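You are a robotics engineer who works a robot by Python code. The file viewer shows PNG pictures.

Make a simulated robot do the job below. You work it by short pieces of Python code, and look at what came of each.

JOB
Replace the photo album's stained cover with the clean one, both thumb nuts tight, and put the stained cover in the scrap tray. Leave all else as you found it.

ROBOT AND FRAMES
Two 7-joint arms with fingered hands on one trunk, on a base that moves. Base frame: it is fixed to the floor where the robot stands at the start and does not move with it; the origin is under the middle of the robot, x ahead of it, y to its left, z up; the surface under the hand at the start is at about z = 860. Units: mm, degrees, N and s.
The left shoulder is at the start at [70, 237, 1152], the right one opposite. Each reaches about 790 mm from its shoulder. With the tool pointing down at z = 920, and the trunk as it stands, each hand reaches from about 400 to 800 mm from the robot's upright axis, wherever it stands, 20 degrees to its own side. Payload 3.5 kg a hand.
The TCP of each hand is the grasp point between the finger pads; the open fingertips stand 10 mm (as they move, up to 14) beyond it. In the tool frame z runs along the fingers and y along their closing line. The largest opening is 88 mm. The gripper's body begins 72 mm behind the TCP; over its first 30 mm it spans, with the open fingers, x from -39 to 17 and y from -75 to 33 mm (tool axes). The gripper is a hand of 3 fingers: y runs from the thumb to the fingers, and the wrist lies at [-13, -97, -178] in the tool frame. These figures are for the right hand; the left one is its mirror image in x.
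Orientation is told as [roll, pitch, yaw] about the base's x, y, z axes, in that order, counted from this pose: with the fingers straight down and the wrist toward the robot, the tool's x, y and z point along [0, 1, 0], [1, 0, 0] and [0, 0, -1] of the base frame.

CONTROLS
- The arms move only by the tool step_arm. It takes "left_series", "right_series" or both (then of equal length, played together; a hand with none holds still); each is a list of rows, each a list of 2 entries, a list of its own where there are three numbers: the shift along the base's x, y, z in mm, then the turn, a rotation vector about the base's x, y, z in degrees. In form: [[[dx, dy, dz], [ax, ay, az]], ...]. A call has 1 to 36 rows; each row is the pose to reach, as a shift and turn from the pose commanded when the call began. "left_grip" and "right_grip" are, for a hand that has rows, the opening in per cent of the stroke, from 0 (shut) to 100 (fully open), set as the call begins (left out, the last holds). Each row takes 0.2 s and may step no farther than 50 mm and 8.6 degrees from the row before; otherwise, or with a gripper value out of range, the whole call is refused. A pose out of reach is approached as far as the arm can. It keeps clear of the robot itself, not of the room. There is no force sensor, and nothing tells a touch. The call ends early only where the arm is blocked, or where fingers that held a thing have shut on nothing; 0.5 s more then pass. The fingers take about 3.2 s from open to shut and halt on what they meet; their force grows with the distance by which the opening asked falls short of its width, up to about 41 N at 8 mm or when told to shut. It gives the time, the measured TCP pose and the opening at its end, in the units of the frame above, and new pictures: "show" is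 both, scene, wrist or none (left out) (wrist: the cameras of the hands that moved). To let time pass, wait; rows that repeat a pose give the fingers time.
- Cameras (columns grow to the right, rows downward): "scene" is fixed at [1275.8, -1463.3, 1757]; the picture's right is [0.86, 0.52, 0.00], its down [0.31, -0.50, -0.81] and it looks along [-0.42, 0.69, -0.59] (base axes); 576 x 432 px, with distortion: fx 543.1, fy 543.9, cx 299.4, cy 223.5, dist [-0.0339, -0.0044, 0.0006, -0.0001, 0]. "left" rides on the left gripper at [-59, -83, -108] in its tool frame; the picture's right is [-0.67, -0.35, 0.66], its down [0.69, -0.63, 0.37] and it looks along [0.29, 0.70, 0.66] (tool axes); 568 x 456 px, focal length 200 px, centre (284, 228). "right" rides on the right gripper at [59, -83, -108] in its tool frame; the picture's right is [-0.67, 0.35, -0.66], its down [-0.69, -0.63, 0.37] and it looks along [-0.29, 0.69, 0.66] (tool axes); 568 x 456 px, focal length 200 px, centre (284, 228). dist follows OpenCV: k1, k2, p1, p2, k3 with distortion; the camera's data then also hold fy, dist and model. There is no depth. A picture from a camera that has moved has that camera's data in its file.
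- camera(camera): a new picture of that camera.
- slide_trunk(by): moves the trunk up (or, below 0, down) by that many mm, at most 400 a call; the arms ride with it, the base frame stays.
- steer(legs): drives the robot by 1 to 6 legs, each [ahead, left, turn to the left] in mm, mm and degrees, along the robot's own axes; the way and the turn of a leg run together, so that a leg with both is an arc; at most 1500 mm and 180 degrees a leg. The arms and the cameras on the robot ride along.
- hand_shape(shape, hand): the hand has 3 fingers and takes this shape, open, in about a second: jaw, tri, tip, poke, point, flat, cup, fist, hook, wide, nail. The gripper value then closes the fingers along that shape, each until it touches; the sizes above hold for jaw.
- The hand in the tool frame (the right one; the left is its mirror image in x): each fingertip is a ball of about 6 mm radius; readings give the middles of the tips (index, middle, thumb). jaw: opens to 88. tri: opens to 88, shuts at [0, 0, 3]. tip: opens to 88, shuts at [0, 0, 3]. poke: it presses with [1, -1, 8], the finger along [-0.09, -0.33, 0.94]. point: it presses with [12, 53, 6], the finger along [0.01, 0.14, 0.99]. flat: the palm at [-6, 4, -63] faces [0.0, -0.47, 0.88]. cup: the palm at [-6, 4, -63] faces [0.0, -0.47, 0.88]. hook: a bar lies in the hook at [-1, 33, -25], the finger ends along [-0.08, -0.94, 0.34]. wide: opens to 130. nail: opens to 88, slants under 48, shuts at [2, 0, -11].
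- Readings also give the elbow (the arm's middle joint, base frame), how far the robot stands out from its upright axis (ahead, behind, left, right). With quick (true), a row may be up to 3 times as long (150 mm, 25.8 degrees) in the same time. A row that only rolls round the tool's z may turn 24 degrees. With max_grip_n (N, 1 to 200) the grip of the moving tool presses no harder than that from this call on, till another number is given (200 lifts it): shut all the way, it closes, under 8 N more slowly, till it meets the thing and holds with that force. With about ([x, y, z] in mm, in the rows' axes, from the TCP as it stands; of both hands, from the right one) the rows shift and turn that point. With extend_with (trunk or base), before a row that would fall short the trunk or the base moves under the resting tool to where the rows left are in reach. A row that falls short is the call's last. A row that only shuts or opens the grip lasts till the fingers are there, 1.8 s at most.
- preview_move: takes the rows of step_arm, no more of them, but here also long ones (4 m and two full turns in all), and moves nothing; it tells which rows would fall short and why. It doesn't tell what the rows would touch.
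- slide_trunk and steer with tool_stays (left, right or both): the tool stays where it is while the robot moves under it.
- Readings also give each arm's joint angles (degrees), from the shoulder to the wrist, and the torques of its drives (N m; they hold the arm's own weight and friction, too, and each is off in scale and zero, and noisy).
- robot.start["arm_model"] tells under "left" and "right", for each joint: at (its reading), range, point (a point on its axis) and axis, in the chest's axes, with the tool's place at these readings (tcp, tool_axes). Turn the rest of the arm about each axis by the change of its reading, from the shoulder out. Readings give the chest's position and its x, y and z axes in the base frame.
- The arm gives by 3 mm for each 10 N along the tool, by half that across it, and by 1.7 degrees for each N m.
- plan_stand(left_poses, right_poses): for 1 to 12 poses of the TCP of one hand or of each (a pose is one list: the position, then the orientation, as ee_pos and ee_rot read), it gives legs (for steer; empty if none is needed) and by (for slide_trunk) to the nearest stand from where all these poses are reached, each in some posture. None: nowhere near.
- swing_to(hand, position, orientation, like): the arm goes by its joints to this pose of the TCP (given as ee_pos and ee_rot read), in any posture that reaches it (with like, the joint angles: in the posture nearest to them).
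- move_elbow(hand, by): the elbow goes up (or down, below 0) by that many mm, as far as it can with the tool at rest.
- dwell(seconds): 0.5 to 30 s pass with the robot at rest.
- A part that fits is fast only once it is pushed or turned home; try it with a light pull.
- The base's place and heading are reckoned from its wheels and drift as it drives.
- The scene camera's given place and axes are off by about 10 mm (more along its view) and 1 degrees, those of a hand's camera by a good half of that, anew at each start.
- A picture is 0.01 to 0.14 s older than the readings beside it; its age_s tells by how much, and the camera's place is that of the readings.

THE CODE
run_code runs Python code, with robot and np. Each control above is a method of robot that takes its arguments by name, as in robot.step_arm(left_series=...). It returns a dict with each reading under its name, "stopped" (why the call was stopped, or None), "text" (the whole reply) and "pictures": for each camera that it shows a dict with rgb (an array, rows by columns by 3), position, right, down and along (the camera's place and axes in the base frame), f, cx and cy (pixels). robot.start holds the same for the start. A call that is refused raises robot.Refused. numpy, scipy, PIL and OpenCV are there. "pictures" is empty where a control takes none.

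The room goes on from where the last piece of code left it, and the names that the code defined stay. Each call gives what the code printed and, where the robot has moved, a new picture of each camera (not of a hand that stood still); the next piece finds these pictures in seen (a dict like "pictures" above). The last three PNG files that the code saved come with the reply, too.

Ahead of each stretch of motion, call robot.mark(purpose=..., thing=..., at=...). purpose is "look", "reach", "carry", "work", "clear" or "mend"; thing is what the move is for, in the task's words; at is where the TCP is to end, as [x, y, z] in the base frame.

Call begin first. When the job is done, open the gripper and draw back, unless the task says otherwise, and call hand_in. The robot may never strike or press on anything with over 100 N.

Request:
begin()

```text
The code runs in /workdir/runs/start0.
time_s: 0.0
left_ee_pos: [450.5, 282.6, 1093.7]
left_ee_rot: [-0.1, 0.1, 0.1]
left_finger_gap: 87.8
left_shape: jaw
left_fingertips: [[-5.0, 49.5, 1.5], [9.4, 49.8, 2.7], [0.1, -50.5, 0.3]]
left_joint angles: [62.1, 88.8, -27.5, 127.7, 109.4, -101.2, 87.5]
left_joint torques: [8.04, 6.18, 5.17, -1.69, -0.24, 0.08, 0.0]
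left_elbow: [183.9, 513.2, 1193.3]
right_ee_pos: [452.3, -103.5, 1082.2]
right_ee_rot: [0.1, 0.2, 0.0]
right_finger_gap: 87.5
right_shape: jaw
right_fingertips: [[4.9, 49.3, 2.4], [-9.6, 49.9, 3.2], [-0.2, -49.9, 1.8]]
right_joint angles: [104.9, 63.1, -71.0, 126.3, -140.3, 105.5, -125.6]
right_joint torques: [12.0, 3.76, 5.1, -2.54, -0.46, -0.11, 0.36]
right_elbow: [306.4, -400.9, 1254.2]
trunk travel left (down, up): [-226.0, 229.0]
robot x, y, heading: [-0.1, 1.5, 0.1]
stands out: [517.0, 230.0, 581.0, 462.0]
chest position: [15.4, 1.0, 1149.2]
chest axes: [[0.9899, -0.0001, -0.1419], [0.0, 1.0, -0.0007], [0.1419, 0.0007, 0.9899]]
at 0 s; pictures: scene, right, left
```

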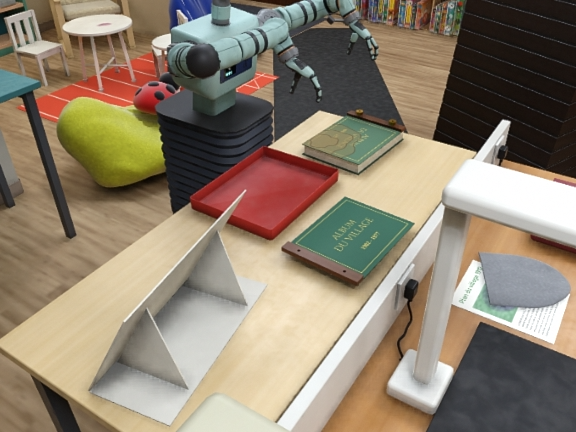

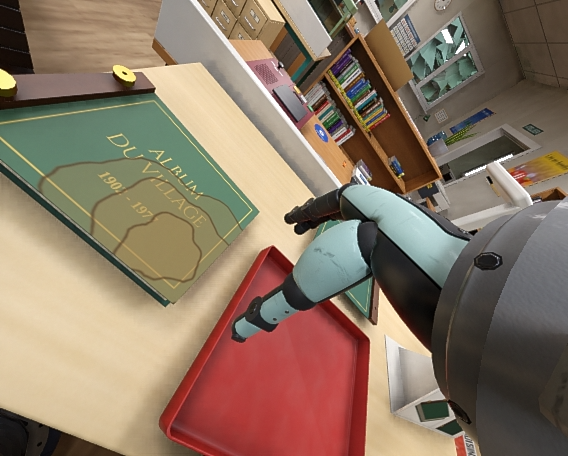

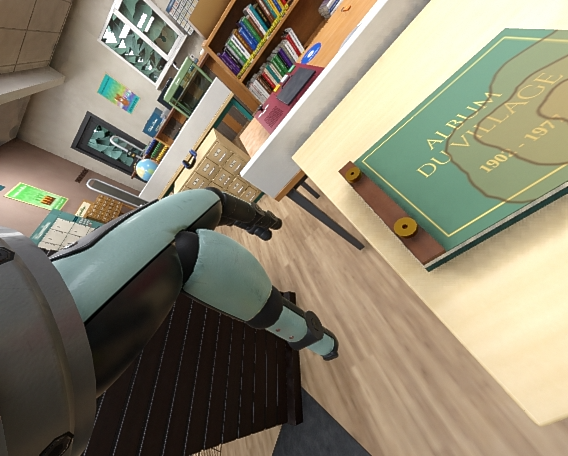

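```python
from PIL import Image
import cv2, json
S=robot.start
print({k:v for k,v in S.items() if k not in('pictures','text')})
for c,p in S['pictures'].items():
    print(c,{k:v for k,v in p.items() if k!='rgb'})
def crop(p,box,s,name):
    im=Image.fromarray(p['rgb'] if isinstance(p,dict) else p).crop(box)
    im=im.resize((im.width*s,im.height*s),Image.BICUBIC); im.save(name)
P0=S['pictures']
crop(P0['scene'],(180,90,440,300),5,'a.png')
crop(P0['right'],(0,40,290,330),4,'b.png')
crop(P0['left'],(310,20,568,290),4,'c.png')
```

```text
{'stopped': None, 'time_s': 0.0, 'left_ee_pos': [450.5, 282.6, 1093.7], 'left_ee_rot': [-0.1, 0.1, 0.1], 'left_finger_gap': 87.8, 'left_shape': 'jaw', 'left_fingertips': [[-5.0, 49.5, 1.5], [9.4, 49.8, 2.7], [0.1, -50.5, 0.3]], 'left_joint angles': [62.1, 88.8, -27.5, 127.7, 109.4, -101.2, 87.5], 'left_joint torques': [8.04, 6.18, 5.17, -1.69, -0.24, 0.08, 0.0], 'left_elbow': [183.9, 513.2, 1193.3], 'right_ee_pos': [452.3, -103.5, 1082.2], 'right_ee_rot': [0.1, 0.2, 0.0], 'right_finger_gap': 87.5, 'right_shape': 'jaw', 'right_fingertips': [[4.9, 49.3, 2.4], [-9.6, 49.9, 3.2], [-0.2, -49.9, 1.8]], 'right_joint angles': [104.9, 63.1, -71.0, 126.3, -140.3, 105.5, -125.6], 'right_joint torques': [12.0, 3.76, 5.1, -2.54, -0.46, -0.11, 0.36], 'right_elbow': [306.4, -400.9, 1254.2], 'trunk travel left (down, up)': [-226.0, 229.0], 'robot x, y, heading': [-0.1, 1.5, 0.1], 'stands out': [517.0, 230.0, 581.0, 462.0], 'chest position': [15.4, 1.0, 1149.2], 'chest axes': [[0.9899, -0.0001, -0.1419], [0.0, 1.0, -0.0007], [0.1419, 0.0007, 0.9899]], 'arm_model': {'left': {'at': [62.08, 88.85, -27.49, 127.67, 109.41, -101.18, 87.55], 'range': [[-66.0, 170.0], [-23.0, 147.0], [-147.0, 147.0], [2.0, 144.0], [-164.0, 164.0], [-164.0, 164.0], [-172.0, 172.0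]], 'point': [[36.5, 172.2, 1.0], [54.1, 236.5, 11.2], [79.2, 322.3, 23.9], [160.8, 513.7, 68.5], [223.8, 454.4, 109.9], [314.1, 293.8, 171.9], [353.1, 293.8, 133.2]], 'axis': [[0.0009, -0.9551, -0.2962], [0.4658, -0.2617, 0.8454], [-0.2776, -0.9503, -0.1412], [0.5303, -0.029, -0.8473], [-0.4645, 0.8261, -0.319], [-0.9642, -0.038, -0.2626], [-0.7104, -0.0007, 0.7038]], 'slides': [False, False, False, False, False, False, False], 'tcp': [435.5, 281.2, 9.9], 'tool_axes': [[-0.001, 1.0, 0.0], [0.9896, 0.001, 0.1438], [0.1438, 0.0001, -0.9896]]}, 'right': {'at': [104.88, 63.08, -70.98, 126.32, -140.32, 105.52, -125.62], 'range': [[-66.0, 170.0], [-23.0, 147.0], [-147.0, 147.0], [2.0, 144.0], [-164.0, 164.0], [-164.0, 164.0], [-172.0, 172.0]], 'point': [[36.5, -173.8, 0.7], [55.7, -233.8, 24.7], [116.4, -291.0, 59.4], [274.5, -402.2, 148.4], [305.6, -312.4, 161.5], [317.8, -118.4, 160.3], [356.8, -118.3, 121.6]], 'axis': [[-0.0008, -0.9555, 0.2949], [0.2594, -0.285, -0.9228], [0.6717, -0.6333, 0.3844], [-0.4715, 0.0349, 0.8812], [0.0626, 0.998, -0.006], [-0.1409, 0.5049, -0.8516], [0.71, 0.0009, -0.7042]], 'slides': [False, False, False, False, False, False, False], 'tcp': [439.1, -105.5, -1.8], 'tool_axes': [[-0.0006, 1.0, 0.0008], [0.9897, 0.0005, 0.1432], [0.1432, 0.0008, -0.9897]]}}}
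scene {'position': array([ 1275.8, -1463.3,  1757. ]), 'right': array([0.8555, 0.5178, 0.    ]), 'down': array([ 0.3052, -0.5042, -0.8079]), 'along': array([-0.4184,  0.6911, -0.5893]), 'f': 543.1, 'cx': 299.4, 'cy': 223.5, 'fy': 543.9, 'dist': array([-0.0339, -0.0044,  0.0006, -0.0001,  0.    ]), 'model': 'radial', 'age_s': 0.047}
right {'position': array([ 369.2,  -45. , 1190.3]), 'right': array([ 0.3508, -0.6694,  0.6549]), 'down': array([-0.6286, -0.6867, -0.3651]), 'along': array([ 0.6941, -0.2837, -0.6616]), 'f': 200.5, 'cx': 284.0, 'cy': 228.0, 'age_s': 0.052}
left {'position': array([ 367.9,  222.4, 1201.8]), 'right': array([-0.348 , -0.671 , -0.6546]), 'down': array([-0.6302,  0.6845, -0.3665]), 'along': array([ 0.694 ,  0.285 , -0.6611]), 'f': 200.5, 'cx': 284.0, 'cy': 228.0, 'age_s': 0.043}
at 0 s; pictures: a.png, b.png, c.png
```

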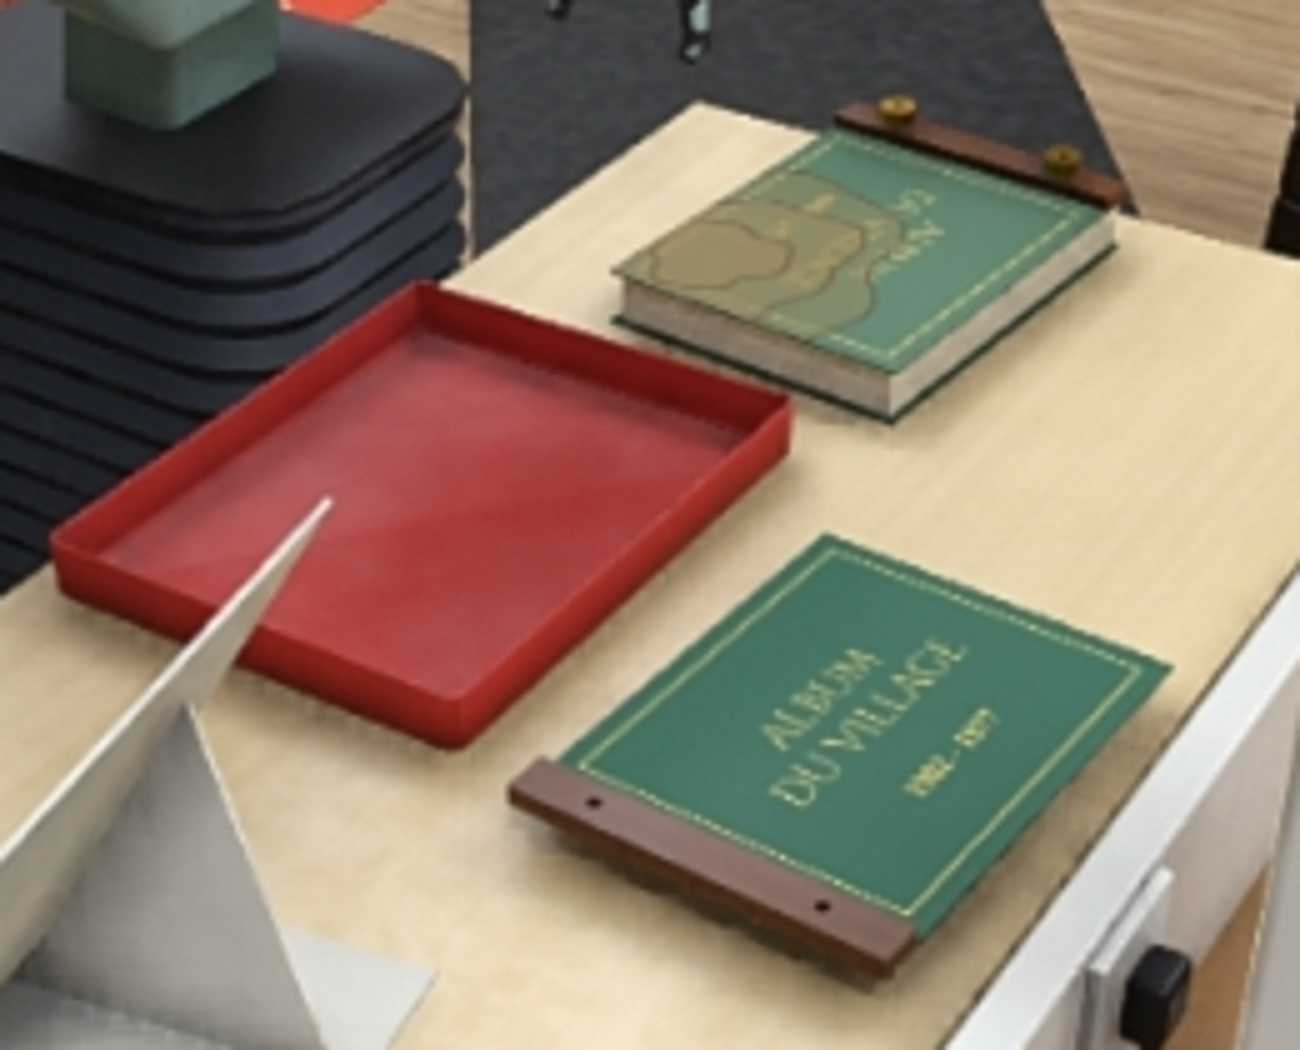

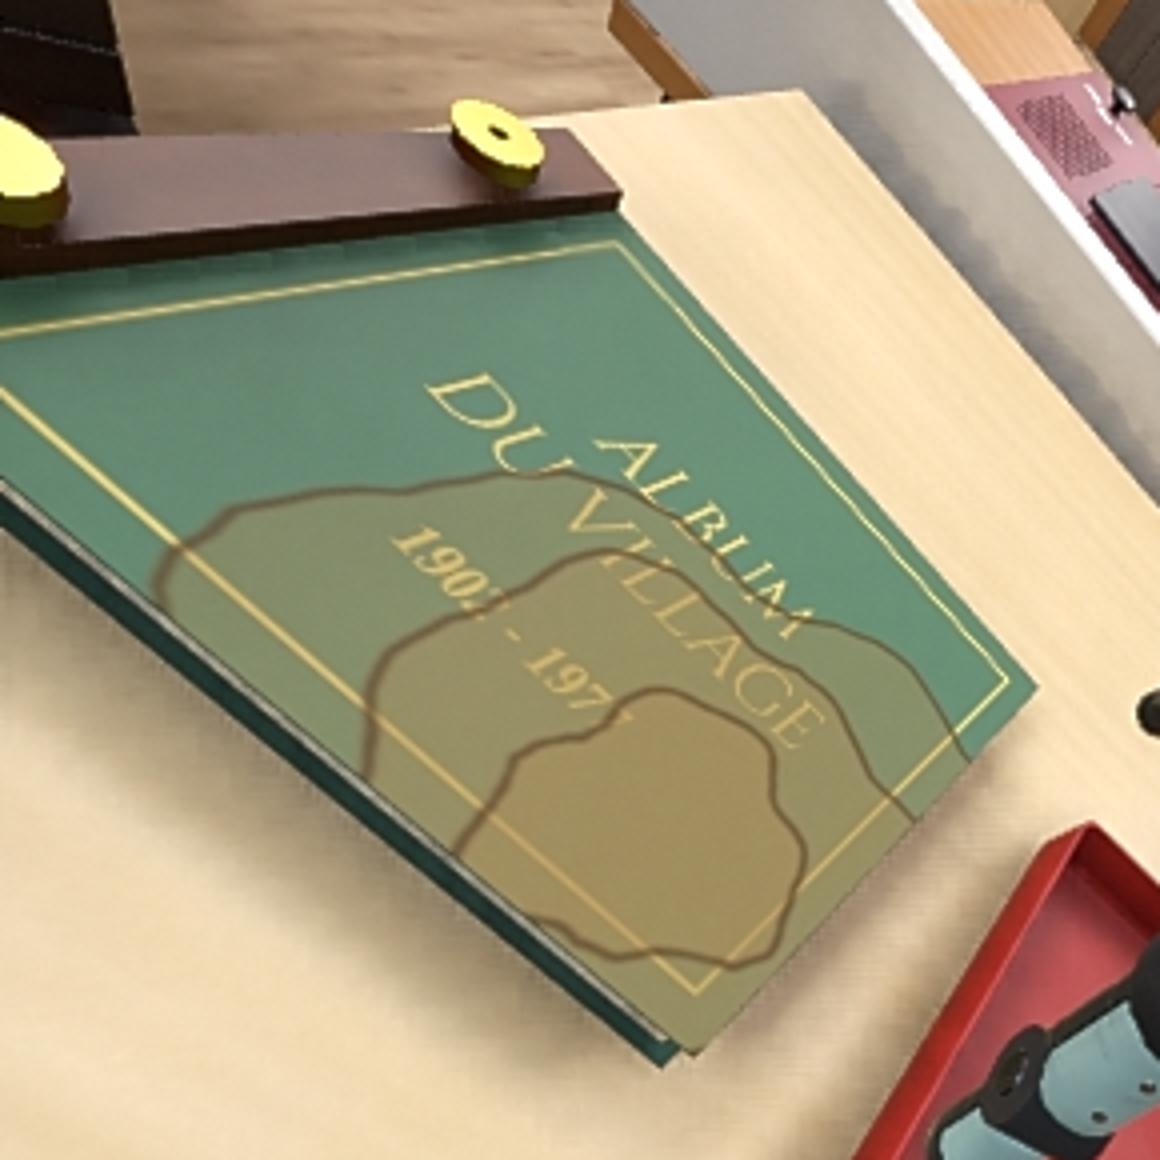

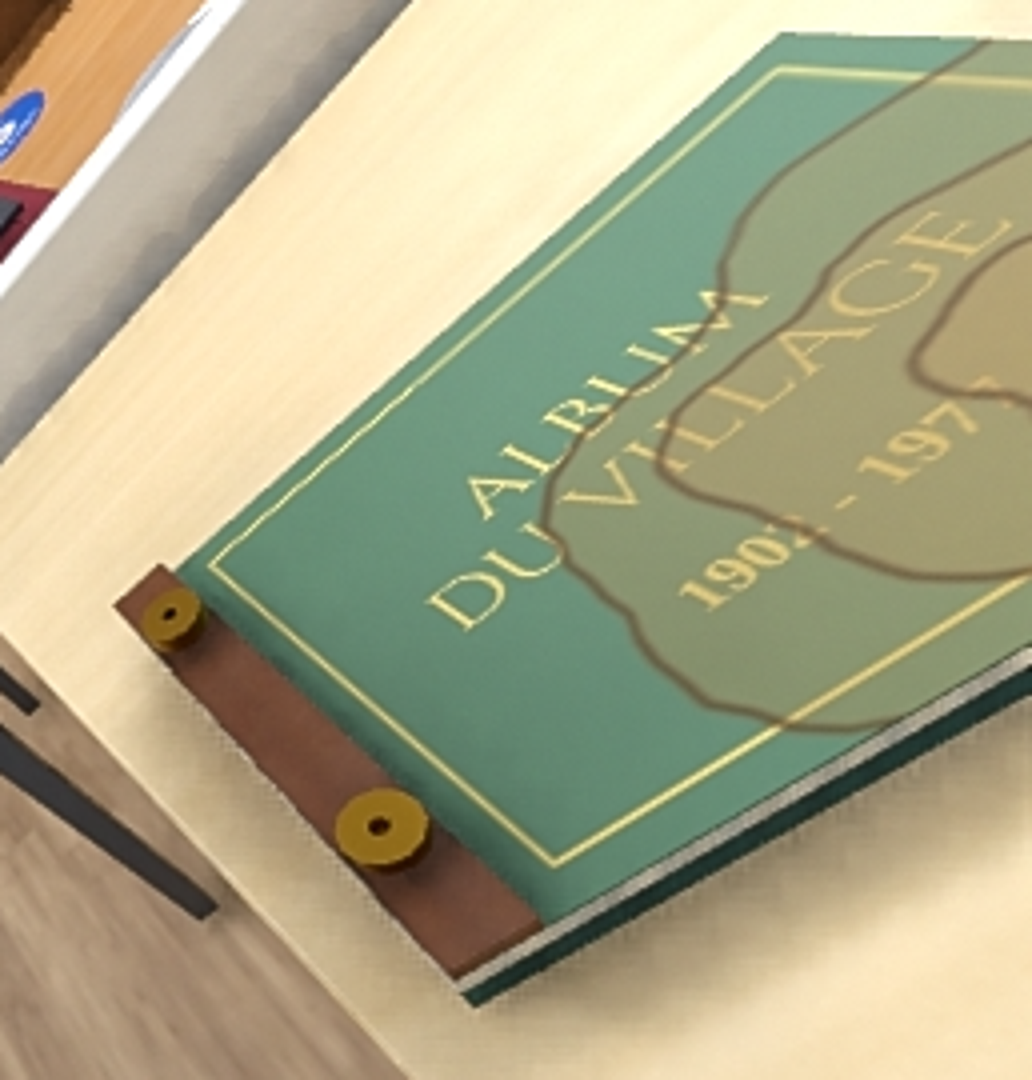

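```python
from scipy.spatial.transform import Rotation as Rot
np.set_printoptions(precision=1,suppress=True,linewidth=150)
def ray(p,u,v):
    fx=p['f']; fy=p.get('fy',fx)
    if 'dist' in p and p['dist'] is not None:
        K=np.array([[fx,0,p['cx']],[0,fy,p['cy']],[0,0,1.]])
        x,y=cv2.undistortPoints(np.array([[[u,v]]],float),K,np.array(p['dist'],float))[0,0]
    else: x,y=(u-p['cx'])/fx,(v-p['cy'])/fy
    d=np.array(p['along'])+x*np.array(p['right'])+y*np.array(p['down'])
    return np.array(p['position'],float),d/np.linalg.norm(d)
def onz(p,u,v,z):
    o,d=ray(p,u,v); return o+d*(z-o[2])/d[2]
def tri(*obs):
    A=np.zeros((3,3));b=np.zeros(3);R=[]
    for p,u,v in obs:
        o,d=ray(p,u,v);M=np.eye(3)-np.outer(d,d);A+=M;b+=M@o;R.append((o,M))
    X=np.linalg.solve(A,b)
    return X,[round(float(np.linalg.norm(M@(X-o))),1) for o,M in R]
def proj(p,X):
    X=np.atleast_2d(np.array(X,float))-np.array(p['position'])
    c=np.stack([X@np.array(p['right']),X@np.array(p['down']),X@np.array(p['along'])],1)
    x=c[:,0]/c[:,2];y=c[:,1]/c[:,2]
    if 'dist' in p and p['dist'] is not None:
        k1,k2,p1,p2,k3=p['dist'];r=x*x+y*y;k=1+k1*r+k2*r*r+k3*r**3
        x,y=x*k+2*p1*x*y+p2*(r+2*x*x),y*k+p1*(r+2*y*y)+2*p2*x*y
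    return np.stack([p['cx']+p['f']*x,p['cy']+p.get('fy',p['f'])*y],1)
sc,rc,lc=P0['scene'],P0['right'],P0['left']
a=lambda x,y:(sc,180+x/5-.5,90+y/5-.5)
b=lambda x,y:(rc,x/4-.5,40+y/4-.5)
c=lambda x,y:(lc,310+x/4-.5,20+y/4-.5)
print('far nut',tri(b(498,133),c(170,613)),tri(b(498,133),c(170,613),a(1062,155)))
print('near nut',tri(a(897,104),c(380,826)))
print('gold far-left',tri(b(614,244),c(212,566)))
print('gold far-right',tri(b(1007,680),c(777,69)),tri(b(1007,680),c(777,69),a(888,358)))
print('corner far-right',tri(b(1039,686),c(781,33)),tri(b(1039,686),c(781,33),a(892,377)))
print('strip far right top',tri(b(621,192),c(162,563)))
print('strip far left top',tri(b(568,128),c(113,603)))
print('table corner',tri(b(803,90),(lc,292,157)))
for z in (860,890,900):
  print(z)
  for n,q in dict(near_left_bot=c(474,1008),near_right_bot=b(662,1067),near_right_top=b(694,1055),goldNR=b(697,992),goldNL=c(556,864),stripNL=c(456,977),stripNR=c(541,925)).items(): print(' ',n,onz(*q,z))
for z in (860,880,890):
  print(z)
  for n,q in dict(t1=a(420,283),t2=a(792,400),t3=a(460,700),t4=a(50,540),t3b=a(455,750),t2b=a(790,452),h1=a(594,802),h2=a(822,906),c1=a(826,533),c2=a(1174,666),s1=a(541,758),s2=a(508,787),s3=a(889,963),s4=a(918,932),albFRb=a(892,424),albNRb=a(612,322),tabc=a(697,101)).items(): print(' ',n,onz(*q,z))
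crop(sc,(270,185,430,300),8,'a.png')
crop(rc,(260,190,400,340),7,'b.png')
crop(sc,(330,100,420,150),12,'c.png')
```

```text
far nut (array([625.1, 177.4, 933.8]), [0.3, 0.3]) (array([641. , 184.8, 926.1]), [6.0, 11.3, 14.1])
near nut (array([507. , 196.5, 930.9]), [13.2, 13.2])
gold far-left (array([649.6, 146.8, 911.3]), [0.7, 0.7])
gold far-right (array([625.1, -86.1, 916. ]), [2.5, 2.5]) (array([643. , -90.2, 903.5]), [2.5, 12.5, 12.8])
corner far-right (array([635.9, -99.4, 916.7]), [2.9, 2.9]) (array([ 655.3, -105.7,  902.1]), [2.8, 12.4, 11.1])
strip far right top (array([664.7, 159.8, 920.4]), [0.4, 0.4])
strip far left top (array([667.5, 187.1, 921.8]), [0.0, 0.0])
table corner (array([891.9, 231.5, 879.5]), [0.9, 0.9])
860
  near_left_bot [454.7 208.7 860. ]
  near_right_bot [435.8 -87.8 860. ]
  near_right_top [444.3 -93.6 860. ]
  goldNR [461.2 -79.9 860. ]
  goldNL [476.5 154.7 860. ]
  stripNL [466.1 205.1 860. ]
  stripNR [463.5 173.6 860. ]
890
  near_left_bot [447.  209.9 890. ]
  near_right_bot [429.8 -83.9 890. ]
  near_right_top [437.5 -89.2 890. ]
  goldNR [452.8 -76.7 890. ]
  goldNL [466.9 160.7 890. ]
  stripNL [457.5 206.6 890. ]
  stripNR [455.1 177.9 890. ]
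900
  near_left_bot [444.5 210.3 900. ]
  near_right_bot [427.7 -82.6 900. ]
  near_right_top [435.2 -87.7 900. ]
  goldNR [450.  -75.7 900. ]
  goldNL [463.8 162.7 900. ]
  stripNL [454.6 207.1 900. ]
  stripNR [452.4 179.3 900. ]
860
  t1 [295. -85. 860.]
  t2 [592.  -92.5 860. ]
  t3 [ 587.6 -475.2  860. ]
  t4 [ 287.9 -469.   860. ]
  t3b [ 610.1 -514.1  860. ]
  t2b [ 621.1 -150.1  860. ]
  h1 [ 697.3 -513.4  860. ]
  h2 [ 838.1 -525.   860. ]
  c1 [ 683.2 -221.1  860. ]
  c2 [ 913.4 -240.7  860. ]
  s1 [ 653.5 -496.1  860. ]
  s2 [ 651.8 -526.2  860. ]
  s3 [ 885.6 -545.6  860. ]
  s4 [ 887.8 -517.8  860. ]
  albFRb [660.9 -85.9 860. ]
  albNRb [438.4 -63.7 860. ]
  tabc [311.2 278.5 860. ]
880
  t1 [ 316.9 -115.7  880. ]
  t2 [ 607.3 -123.   880. ]
  t3 [ 602.9 -497.3  880. ]
  t4 [ 309.9 -491.2  880. ]
  t3b [ 625.  -535.3  880. ]
  t2b [ 635.7 -179.3  880. ]
  h1 [ 710.2 -534.6  880. ]
  h2 [ 847.9 -545.9  880. ]
  c1 [ 696.4 -248.8  880. ]
  c2 [ 921.5 -267.9  880. ]
  s1 [ 667.4 -517.6  880. ]
  s2 [ 665.8 -547.1  880. ]
  s3 [ 894.3 -566.1  880. ]
  s4 [ 896.5 -538.9  880. ]
  albFRb [ 674.6 -116.6  880. ]
  albNRb [457.1 -94.9 880. ]
  tabc [332.7 239.6 880. ]
890
  t1 [ 327.8 -131.1  890. ]
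  t2 [ 614.9 -138.3  890. ]
  t3 [ 610.6 -508.3  890. ]
  t4 [ 321.  -502.3  890. ]
  t3b [ 632.4 -545.9  890. ]
  t2b [ 643. -194.  890.]
  h1 [ 716.7 -545.2  890. ]
  h2 [ 852.7 -556.4  890. ]
  c1 [ 703.1 -262.6  890. ]
  c2 [ 925.5 -281.6  890. ]
  s1 [ 674.3 -528.4  890. ]
  s2 [ 672.7 -557.5  890. ]
  s3 [ 898.7 -576.3  890. ]
  s4 [ 900.8 -549.4  890. ]
  albFRb [ 681.5 -132.   890. ]
  albNRb [ 466.4 -110.5  890. ]
  tabc [343.4 220.2 890. ]
at 0 s; pictures: a.png, b.png, c.png
```

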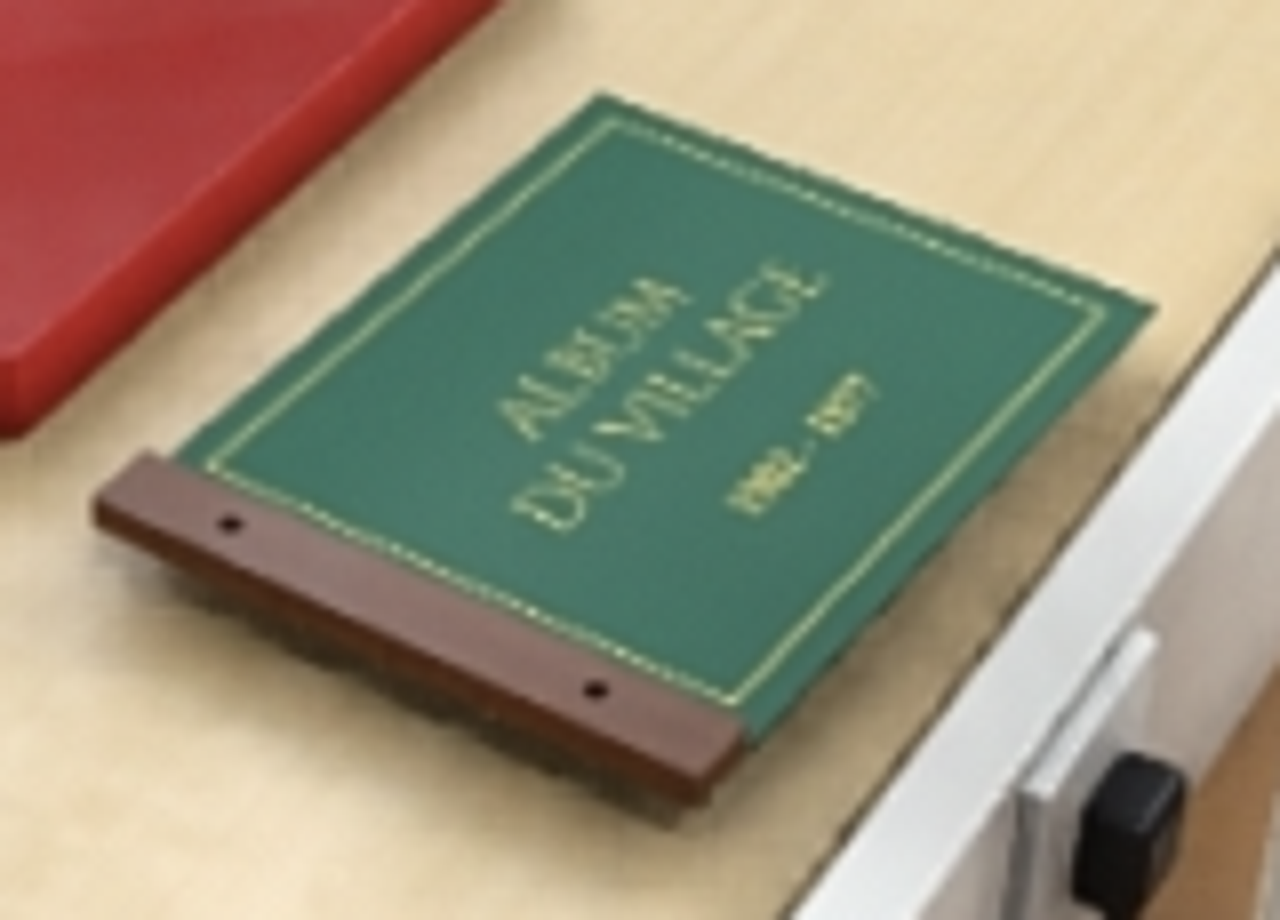

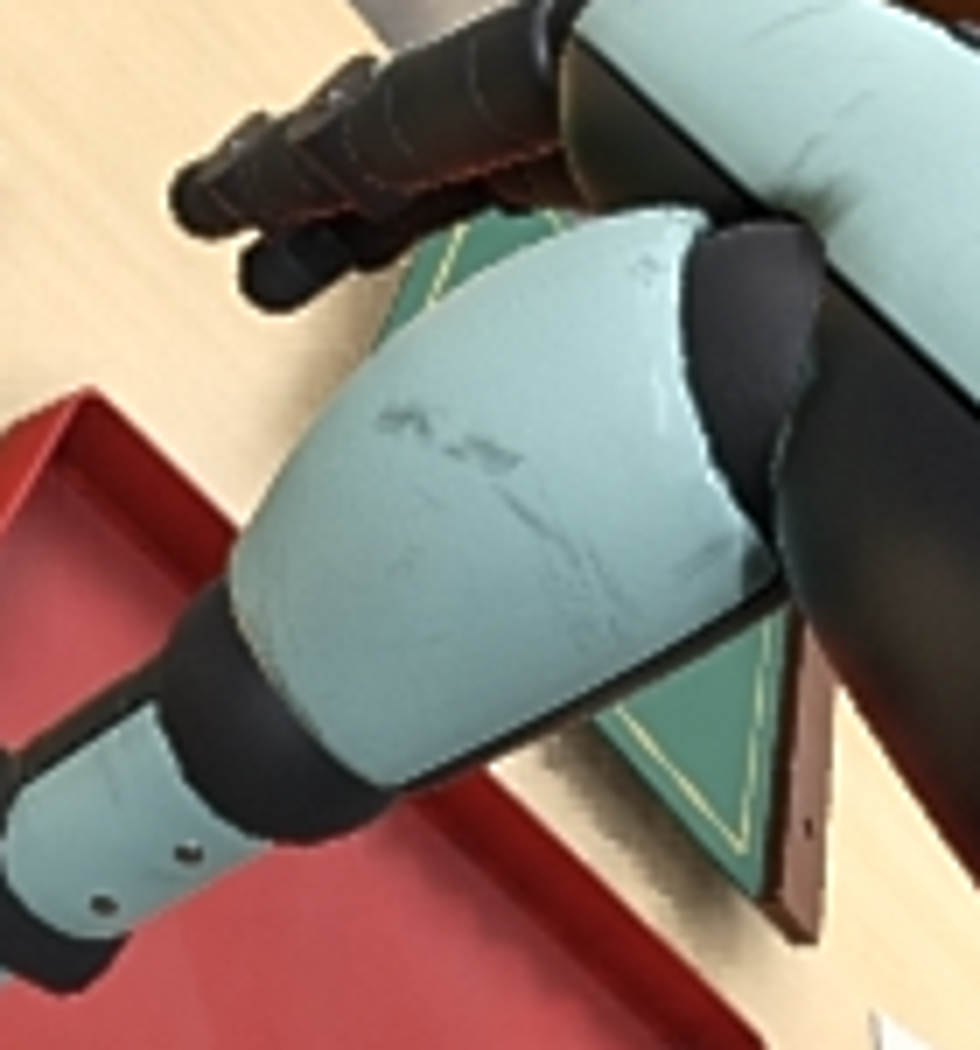

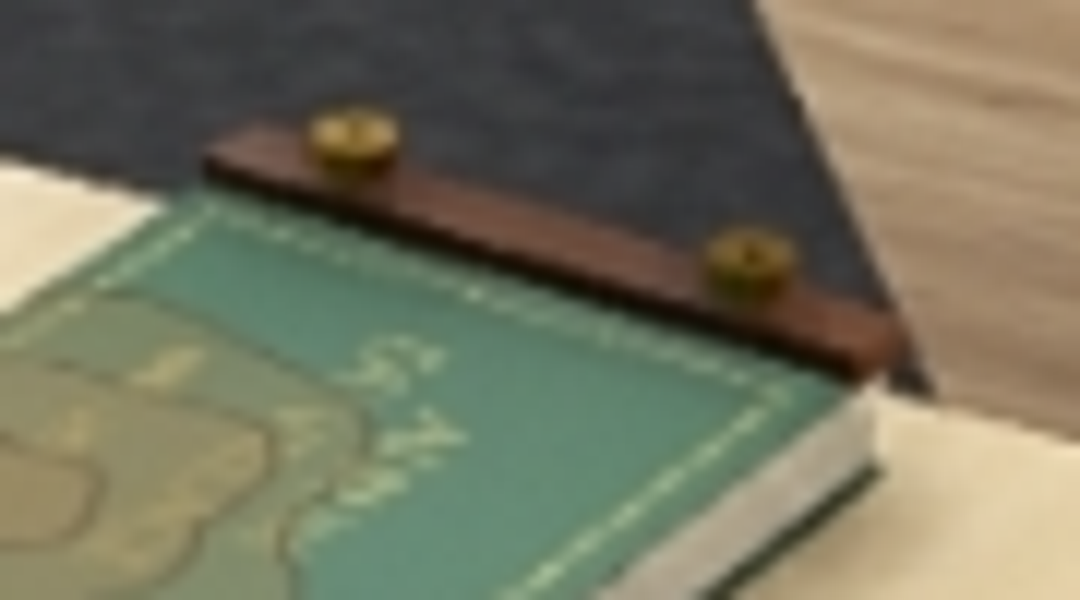

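```python
R0=np.array([[0,1,0],[1,0,0],[0,0,-1.]]).T
def Rtool(rpy): return Rot.from_euler('xyz',rpy,degrees=True).as_matrix()@R0
def pose(r,h): return np.array(r[h+'_ee_pos'],float),Rtool(r[h+'_ee_rot'])
from PIL import ImageDraw
def view(p,box,s,name,pts=None,lines=None,gamma=1.0,rad=3):
    im=Image.fromarray(p['rgb']).crop(box); im=im.resize((im.width*s,im.height*s),Image.BICUBIC)
    if gamma!=1: im=Image.fromarray((255*(np.array(im)/255.)**gamma).astype(np.uint8))
    d=ImageDraw.Draw(im)
    T=lambda X:[((u-box[0]+.5)*s,(v-box[1]+.5)*s) for u,v in proj(p,X)]
    if pts is not None:
        for x,y in T(pts): d.ellipse((x-rad,y-rad,x+rad,y+rad),outline=(255,0,255))
    for L in lines or []: d.line(T(L),fill=(0,255,255))
    if name: im.save(name)
    return im
tips={}
for h in('left','right'):
    t,R=pose(S,h); tips[h]=t+np.array(S[h+'_fingertips'])@R.T
    p=P0[h]; print(h,R.T@(p['position']-t)); print((R.T@np.array([p['right'],p['down'],p['along']]).T).T.round(4).tolist())
view(rc,(215,180,355,355),7,'a.png',tips['right'],gamma=.7)
view(lc,(220,185,355,370),6,'b.png',tips['left'],gamma=.7)
view(sc,(270,0,400,110),9,'c.png',np.r_[tips['left'],tips['right']],gamma=.7)
for nm,kw in dict(
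  Rpick_m90=dict(right_poses=[[780,-545,895,0,0,-95]]),
  Rpick_p90=dict(right_poses=[[780,-545,895,0,0,85]]),
  Lpick_p90=dict(left_poses=[[780,-545,895,0,0,85]]),
  Lpick_m90=dict(left_poses=[[780,-545,895,0,0,-95]]),
  Ralb_p90=dict(right_poses=[[565,185,910,0,0,85]]),
  Ralb_m90=dict(right_poses=[[565,185,910,0,0,-95]]),
  Lalb_m90=dict(left_poses=[[565,185,910,0,0,-95]]),
  Lalb_p90=dict(left_poses=[[565,185,910,0,0,85]]),
  Rboth=dict(right_poses=[[780,-545,895,0,0,-95],[565,185,910,0,0,85]]),
  ).items():
    try: r=robot.plan_stand(**kw); print(nm,r['text'])
    except Exception as e: print(nm,e)
```

```text
left [ -60.2  -82.9 -107.9]
[[-0.6692, -0.348, 0.6564], [0.6862, -0.6284, 0.3664], [0.2849, 0.6956, 0.6594]]
right [  58.7  -83.5 -107.7]
[[-0.6683, 0.3485, -0.6573], [-0.6873, -0.6273, 0.3661], [-0.2849, 0.6964, 0.6587]]
Rpick_m90 legs: [[150.0, -150.0, 0.0], [0.0, 0.0, 30.0]]
by: 0.0
Rpick_p90 legs: [[150.0, -375.0, 0.0], [0.0, 0.0, 30.0]]
by: 0.0
Lpick_p90 legs: [[225.0, -825.0, 0.0]]
by: 0.0
Lpick_m90 legs: [[150.0, -300.0, 0.0], [0.0, 0.0, -60.0]]
by: 0.0
Ralb_p90 legs: [[75.0, 75.0, 0.0]]
by: -100.0
Ralb_m90 legs: [[75.0, 225.0, 0.0]]
by: -100.0
Lalb_m90 legs: [[75.0, 0.0, 0.0]]
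by: 0.0
Lalb_p90 legs: []
by: -100.0
Rboth legs: [[150.0, -150.0, 0.0], [0.0, 0.0, 30.0]]
by: 0.0
at 0 s; pictures: scene, a.png, b.png, c.png
```

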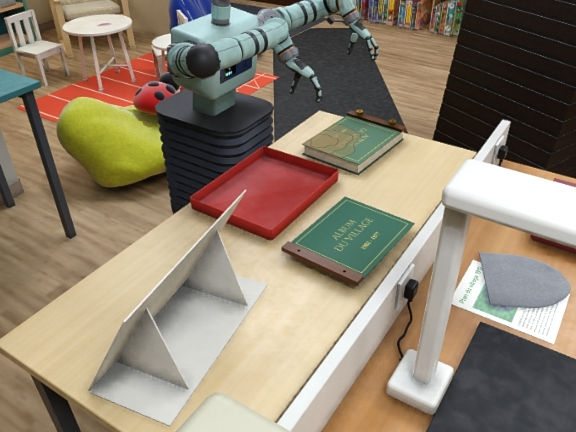

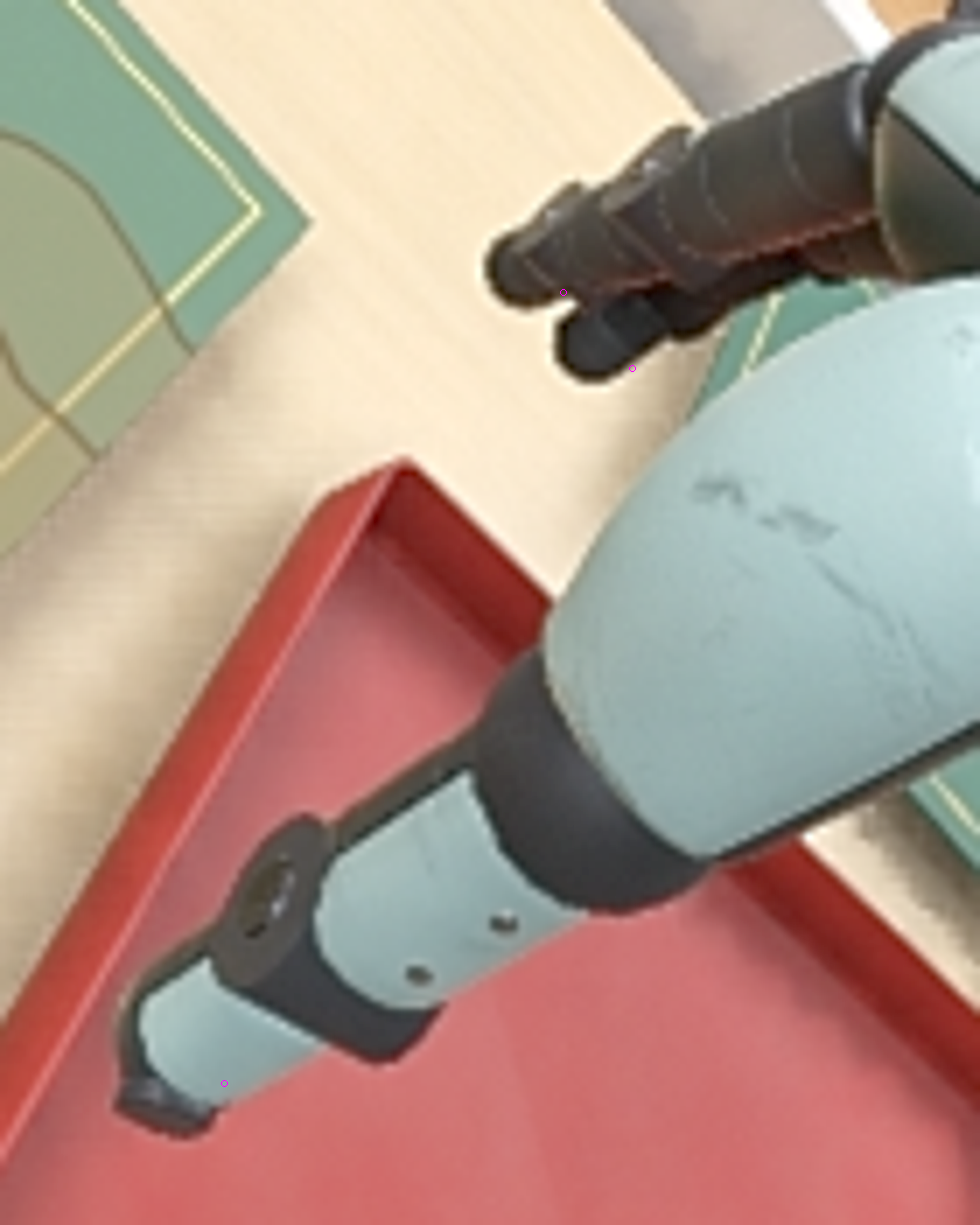

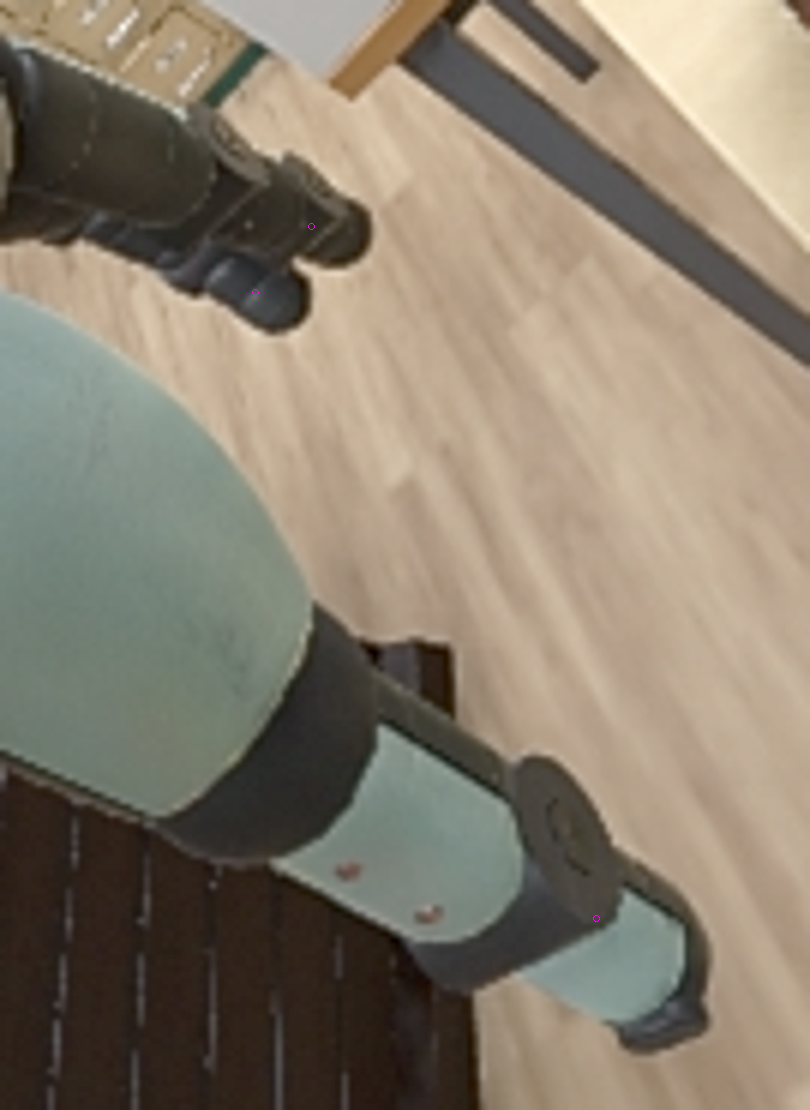

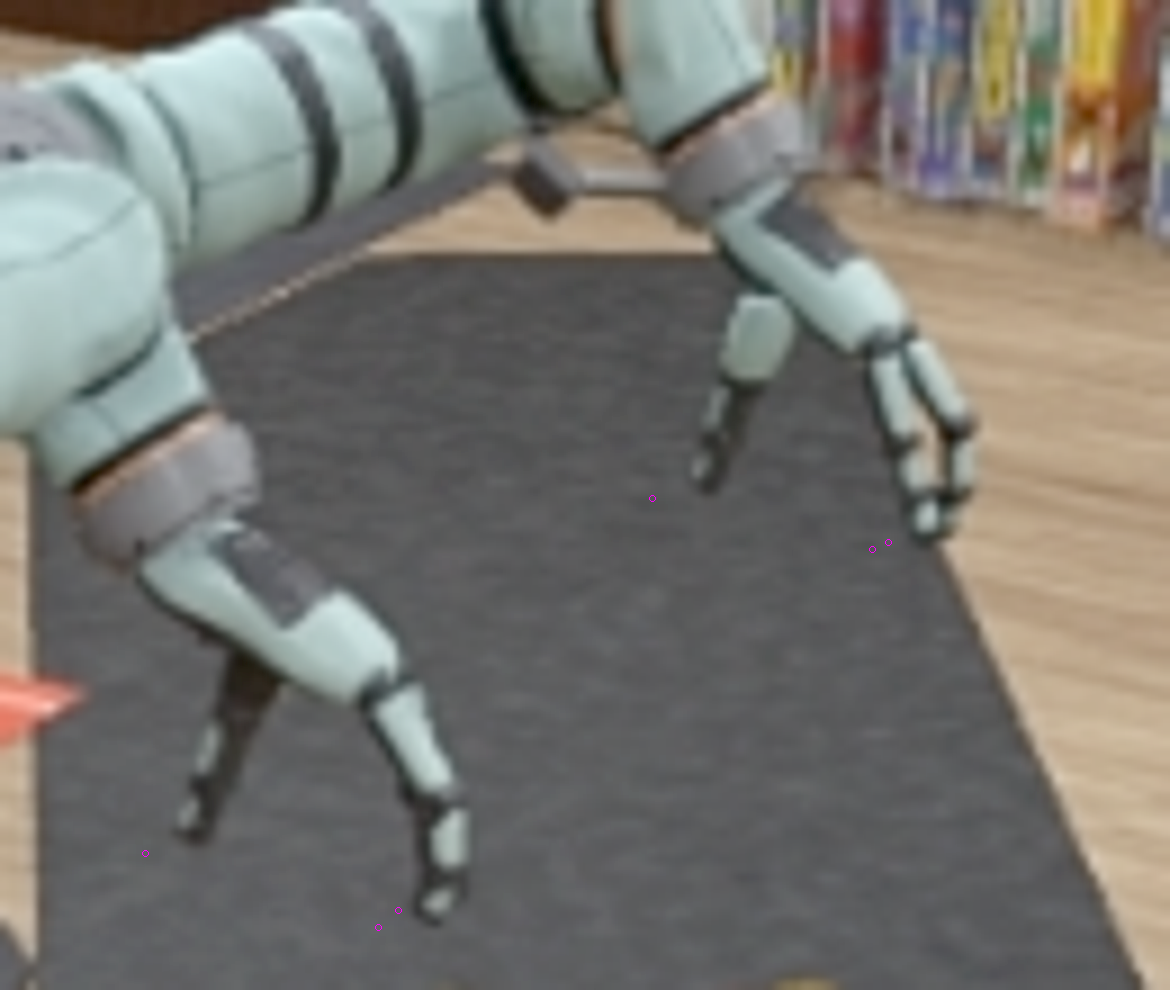

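```python
from scipy.optimize import least_squares
# nominal hand camera mounts
CAMT={'right':np.array([59.4,-83.2,-107.8]),'left':np.array([-59.4,-83.2,-107.8])}
Mr=np.array([[-0.6688,0.3483,-0.6568],[-0.6868,-0.6278,0.3662],[-0.2849,0.696,0.659]]).T
Ml=np.array([[-0.6688,-0.3483,0.6568],[0.6868,-0.6278,0.3662],[0.2849,0.696,0.659]]).T
def orth(M): U,_,V=np.linalg.svd(M); return U@V
CAMR={'right':orth(Mr),'left':orth(Ml)}
PIC={}
def reg(name,cam,p): 
    q=dict(p); q['cam']=cam; PIC[name]=q; return q
reg('s0','scene',sc);reg('r0','right',rc);reg('l0','left',lc)
PR={} # name:(init,sigma)
for cam,(st,sr) in dict(scene=(12,1.0),left=(6,.6),right=(6,.6)).items():
    for i in range(3): PR[f'{cam}t{i}']=(0,st*(1.6 if cam=='scene' and i==2 else 1)); PR[f'{cam}r{i}']=(0,sr)
    PR[cam+'f']=(0,0.005)
PR.update(zt=(860,3),ax=(570,100),ay=(185,100),ath=(-5,20),zc=(897,20),hs=(9,5),L=(220,30),W=(30,10),sp=(140,30),D=(280,40),gu=(98,20),gw0=(28,20),gw1=(270,30),hn=(14,6),
          bx=(790,100),by=(-545,100),bth=(175,20),zb=(885,20))
def cor(p,P=None):
    P=P or PAR; cam=p['cam']; M=np.array([p['right'],p['down'],p['along']]).T
    q=dict(p); q['position']=p['position']+M@np.array([P[f'{cam}t{i}'] for i in range(3)])
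    M2=M@Rot.from_rotvec([P[f'{cam}r{i}'] for i in range(3)],degrees=True).as_matrix()
    q['right'],q['down'],q['along']=M2.T; k=1+P[cam+'f']; q['f']=p['f']*k
    if 'fy' in p:q['fy']=p['fy']*k
    return q
def toolof(p):
    M=np.array([p['right'],p['down'],p['along']]).T; R=orth(M@CAMR[p['cam']].T); return p['position']-R@CAMT[p['cam']],R
def local(n,P):
    L,W,hs=P['L']/2,P['W']/2,P['hs']; s=1 if n[-1]=='T' else -1   # T = top edge of the lettering
    return dict(hole=(s*P['sp']/2,0,hs),nut=(s*P['sp']/2,0,hs+P['hn']),so=(s*L,W,hs),si=(s*L,-W,hs),sib=(s*L,-W,0),c=(s*L,-P['D'],0),g0=(s*P['gu'],-P['gw0'],0),g1=(s*P['gu'],-P['gw1'],0))[n[:-1]]
def place(q,x,y,z,th):
    c_,s_=np.cos(np.radians(th)),np.sin(np.radians(th)); q=np.array(q,float)
    return np.stack([x+c_*q[...,0]-s_*q[...,1],y+s_*q[...,0]+c_*q[...,1],z+q[...,2]],-1)
def pt(n,P=None):
    P=P or PAR
    if callable(n): return n(P)
    if not isinstance(n,str): return np.array(n,float)
    k,m=n.split('.')
    if k=='A': return place(local(m,P),P['ax'],P['ay'],P['zc'],P['ath'])
    if k=='A0': X=place(local(m,P),P['ax'],P['ay'],P['zc'],P['ath']); X[2]=P['zt']; return X
    if k=='B': return place(local(m,P),P['bx'],P['by'],P['zb'],P['bth'])
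    if k=='F': return np.array([P[m+'x'],P[m+'y'],P[m+'z']])
    if k=='T': return np.array([P[m+'x'],P[m+'y'],P['zt']])
    if k=='Y': return np.array([P[m+'x'],P[m+'y'],P['zy']])
def free(m,X,z=True):
    for k,v in zip('xyz' if z else 'xy',X): PR[m+k]=(v,500)
OBS=[]
def ob(pic,n,x,y,box=(0,0),s=1,sig=.5): OBS.append((pic,n,box[0]+x/s-.5,box[1]+y/s-.5,sig))
for n,x,y in [('A.nutT',498,133),('A.g0T',614,244),('A.g1T',1007,680),('A.cT',1039,686),('A.siT',621,192),('A.soT',568,128),('A.sibT',619,209),('A.g1B',697,992),('A.cB',694,1055),('A0.cB',662,1067),('T.fl',803,90),('Y.t2',1089,822)]: ob('r0',n,x,y,(0,40),4)
for n,x,y in [('A.nutT',170,613),('A.nutB',380,826),('A.g0T',212,566),('A.g1T',777,69),('A.cT',781,33),('A.siT',162,563),('A.soT',113,603),('A.g0B',556,864),('A.soB',456,977),('A.siB',541,925),('A0.soB',474,1008)]: ob('l0',n,x,y,(310,20),4)
ob('l0','T.fl',292.5,157.5,sig=1); ob('l0','T.nl',540,425,sig=1.5)
for n,x,y in [('A.g1T',888,358),('A.cT',892,375),('A.cB',611,271),('A0.cT',892,424),('A0.cB',612,324),('T.nl',697,101),('Y.t1',420,281),('Y.t2',794,399),('Y.t3',460,702),('Y.t4',48,540)]: ob('s0',n,x,y,(180,90),5,.7)
for n,x,y in [('A.nutT',752,256),('A.nutB',356,130),('A.siB',203,152),('A.siT',860,358),('A.soT',910,325),('A.g0T',790,393),('A.g0B',213,207)]: ob('s0',n,x,y,(330,100),12)
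for n,x,y in [('B.holeT',231,524),('B.holeB',596,690),('B.g0T',207,467),('B.g0B',733,701),('B.g1T',612,119),('B.g1B',1105,312),('B.cT',602,91),('B.cB',1160,304),('B.soT',93,497),('B.siT',148,449),('B.soB',701,782),('B.siB',749,730)]: ob('s0',n,x,y,(270,185),8,.4)
for n,x,y in [('B.holeT',809,827),('B.g0T',742,852),('B.soT',817,944),('B.siT',775,899)]: ob('r0',n,x,y,(260,190),7)
ob('r0','Y.t1',160,420,sig=2);ob('r0','Y.t3',370,337,sig=1.5)
for pic,X,x,y,box,s,sg in [('r0',tips['right'][0],524,268,(215,180),7,1),('r0',tips['right'][1],594,343,(215,180),7,1),('l0',tips['left'][0],338,233,(220,185),6,1),('l0',tips['left'][1],277,299,(220,185),6,1),
   ('s0',tips['right'][2],195,825,(270,0),9,.7),('s0',tips['right'][1],432,905,(270,0),9,.7),('s0',tips['left'][2],707,476,(270,0),9,.7),('s0',tips['left'][0],926,527,(270,0),9,.7)]: ob(pic,X,x,y,box,s,sg)
EXTRA=[]
def solve(show=True,keys=None):
    global PAR,SD
    K=list(PR); x0=np.array([PR[k][0] for k in K],float); sg=np.array([PR[k][1] for k in K],float)
    xs=np.array([globals().get('PAR',{}).get(k,PR[k][0]) for k in K],float)
    def res(x):
        P=dict(zip(K,x)); C={n:cor(PIC[n],P) for n in {o[0] for o in OBS}}
        r=[(proj(C[p],pt(n,P))[0]-(u,v))/s for p,n,u,v,s in OBS]
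        return np.concatenate(r+[np.atleast_1d(f(P)) for f in EXTRA]+[(x-x0)/sg])
    o=least_squares(res,xs,x_scale=np.minimum(sg,5),loss='soft_l1',f_scale=2)
    PAR=dict(zip(K,o.x)); SD=dict(zip(K,np.sqrt(np.diag(np.linalg.inv(o.jac.T@o.jac)))))
    r=o.fun[:2*len(OBS)].reshape(-1,2); print('rms',np.sqrt((r**2).mean()).round(2))
    for ob_,e in zip(OBS,r):
        if np.linalg.norm(e)>2.5: print('  big',ob_[0],ob_[1],(e*ob_[4]).round(1))
    if show: print('; '.join(f'{k} {PAR[k]:.2f}±{SD[k]:.2f}' for k in (keys or K)))
free('fl',(950,230),0);free('nl',(330,290),0)
for n,X in dict(t1=(330,-130),t2=(615,-138),t3=(610,-508),t4=(321,-502)).items(): free(n,X,0)
PR['zy']=(895,20)
solve()
for n in('A.nutT','A.nutB','B.holeT','B.holeB'):print(n,pt(n))
```

```text
rms 0.67
  big l0 A.soB [-1.2 -0.6]
  big s0 Y.t1 [ 2.1 -0.4]
scenet0 0.49±7.08; scener0 -0.37±0.16; scenet1 -1.80±5.12; scener1 -0.54±0.21; scenet2 -3.99±10.48; scener2 -0.35±0.19; scenef -0.00±0.00; leftt0 -5.02±1.12; leftr0 -0.36±0.28; leftt1 -2.01±1.08; leftr1 0.34±0.27; leftt2 6.30±1.99; leftr2 -0.40±0.17; leftf 0.00±0.00; rightt0 3.79±1.20; rightr0 -1.06±0.28; rightt1 -0.22±1.19; rightr1 0.32±0.27; rightt2 -5.23±2.03; rightr2 0.30±0.17; rightf 0.00±0.00; zt 861.17±1.78; ax 569.73±1.42; ay 186.28±0.71; ath -5.12±0.22; zc 899.84±1.47; hs 9.17±0.54; L 225.26±1.07; W 28.57±0.53; sp 135.36±1.02; D 290.06±1.04; gu 98.39±0.52; gw0 29.36±0.44; gw1 276.26±1.01; hn 15.83±0.79; bx 783.03±3.50; by -570.11±3.81; bth 175.85±0.26; zb 883.71±1.89; flx 924.50±4.49; fly 235.28±2.61; nlx 305.66±2.01; nly 242.04±1.75; t1x 335.26±2.49; t1y -161.41±2.70; t2x 614.93±2.35; t2y -174.31±1.68; t3x 614.12±3.62; t3y -536.22±4.10; t4x 326.38±4.47; t4y -533.24±4.52; zy 897.35±1.87
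A.nutT [637.1 180.2 924.8]
A.nutB [502.3 192.3 924.8]
B.holeT [ 715.5 -565.2  892.9]
B.holeB [ 850.5 -575.   892.9]
at 0 s; pictures: none, as the robot has not moved
```

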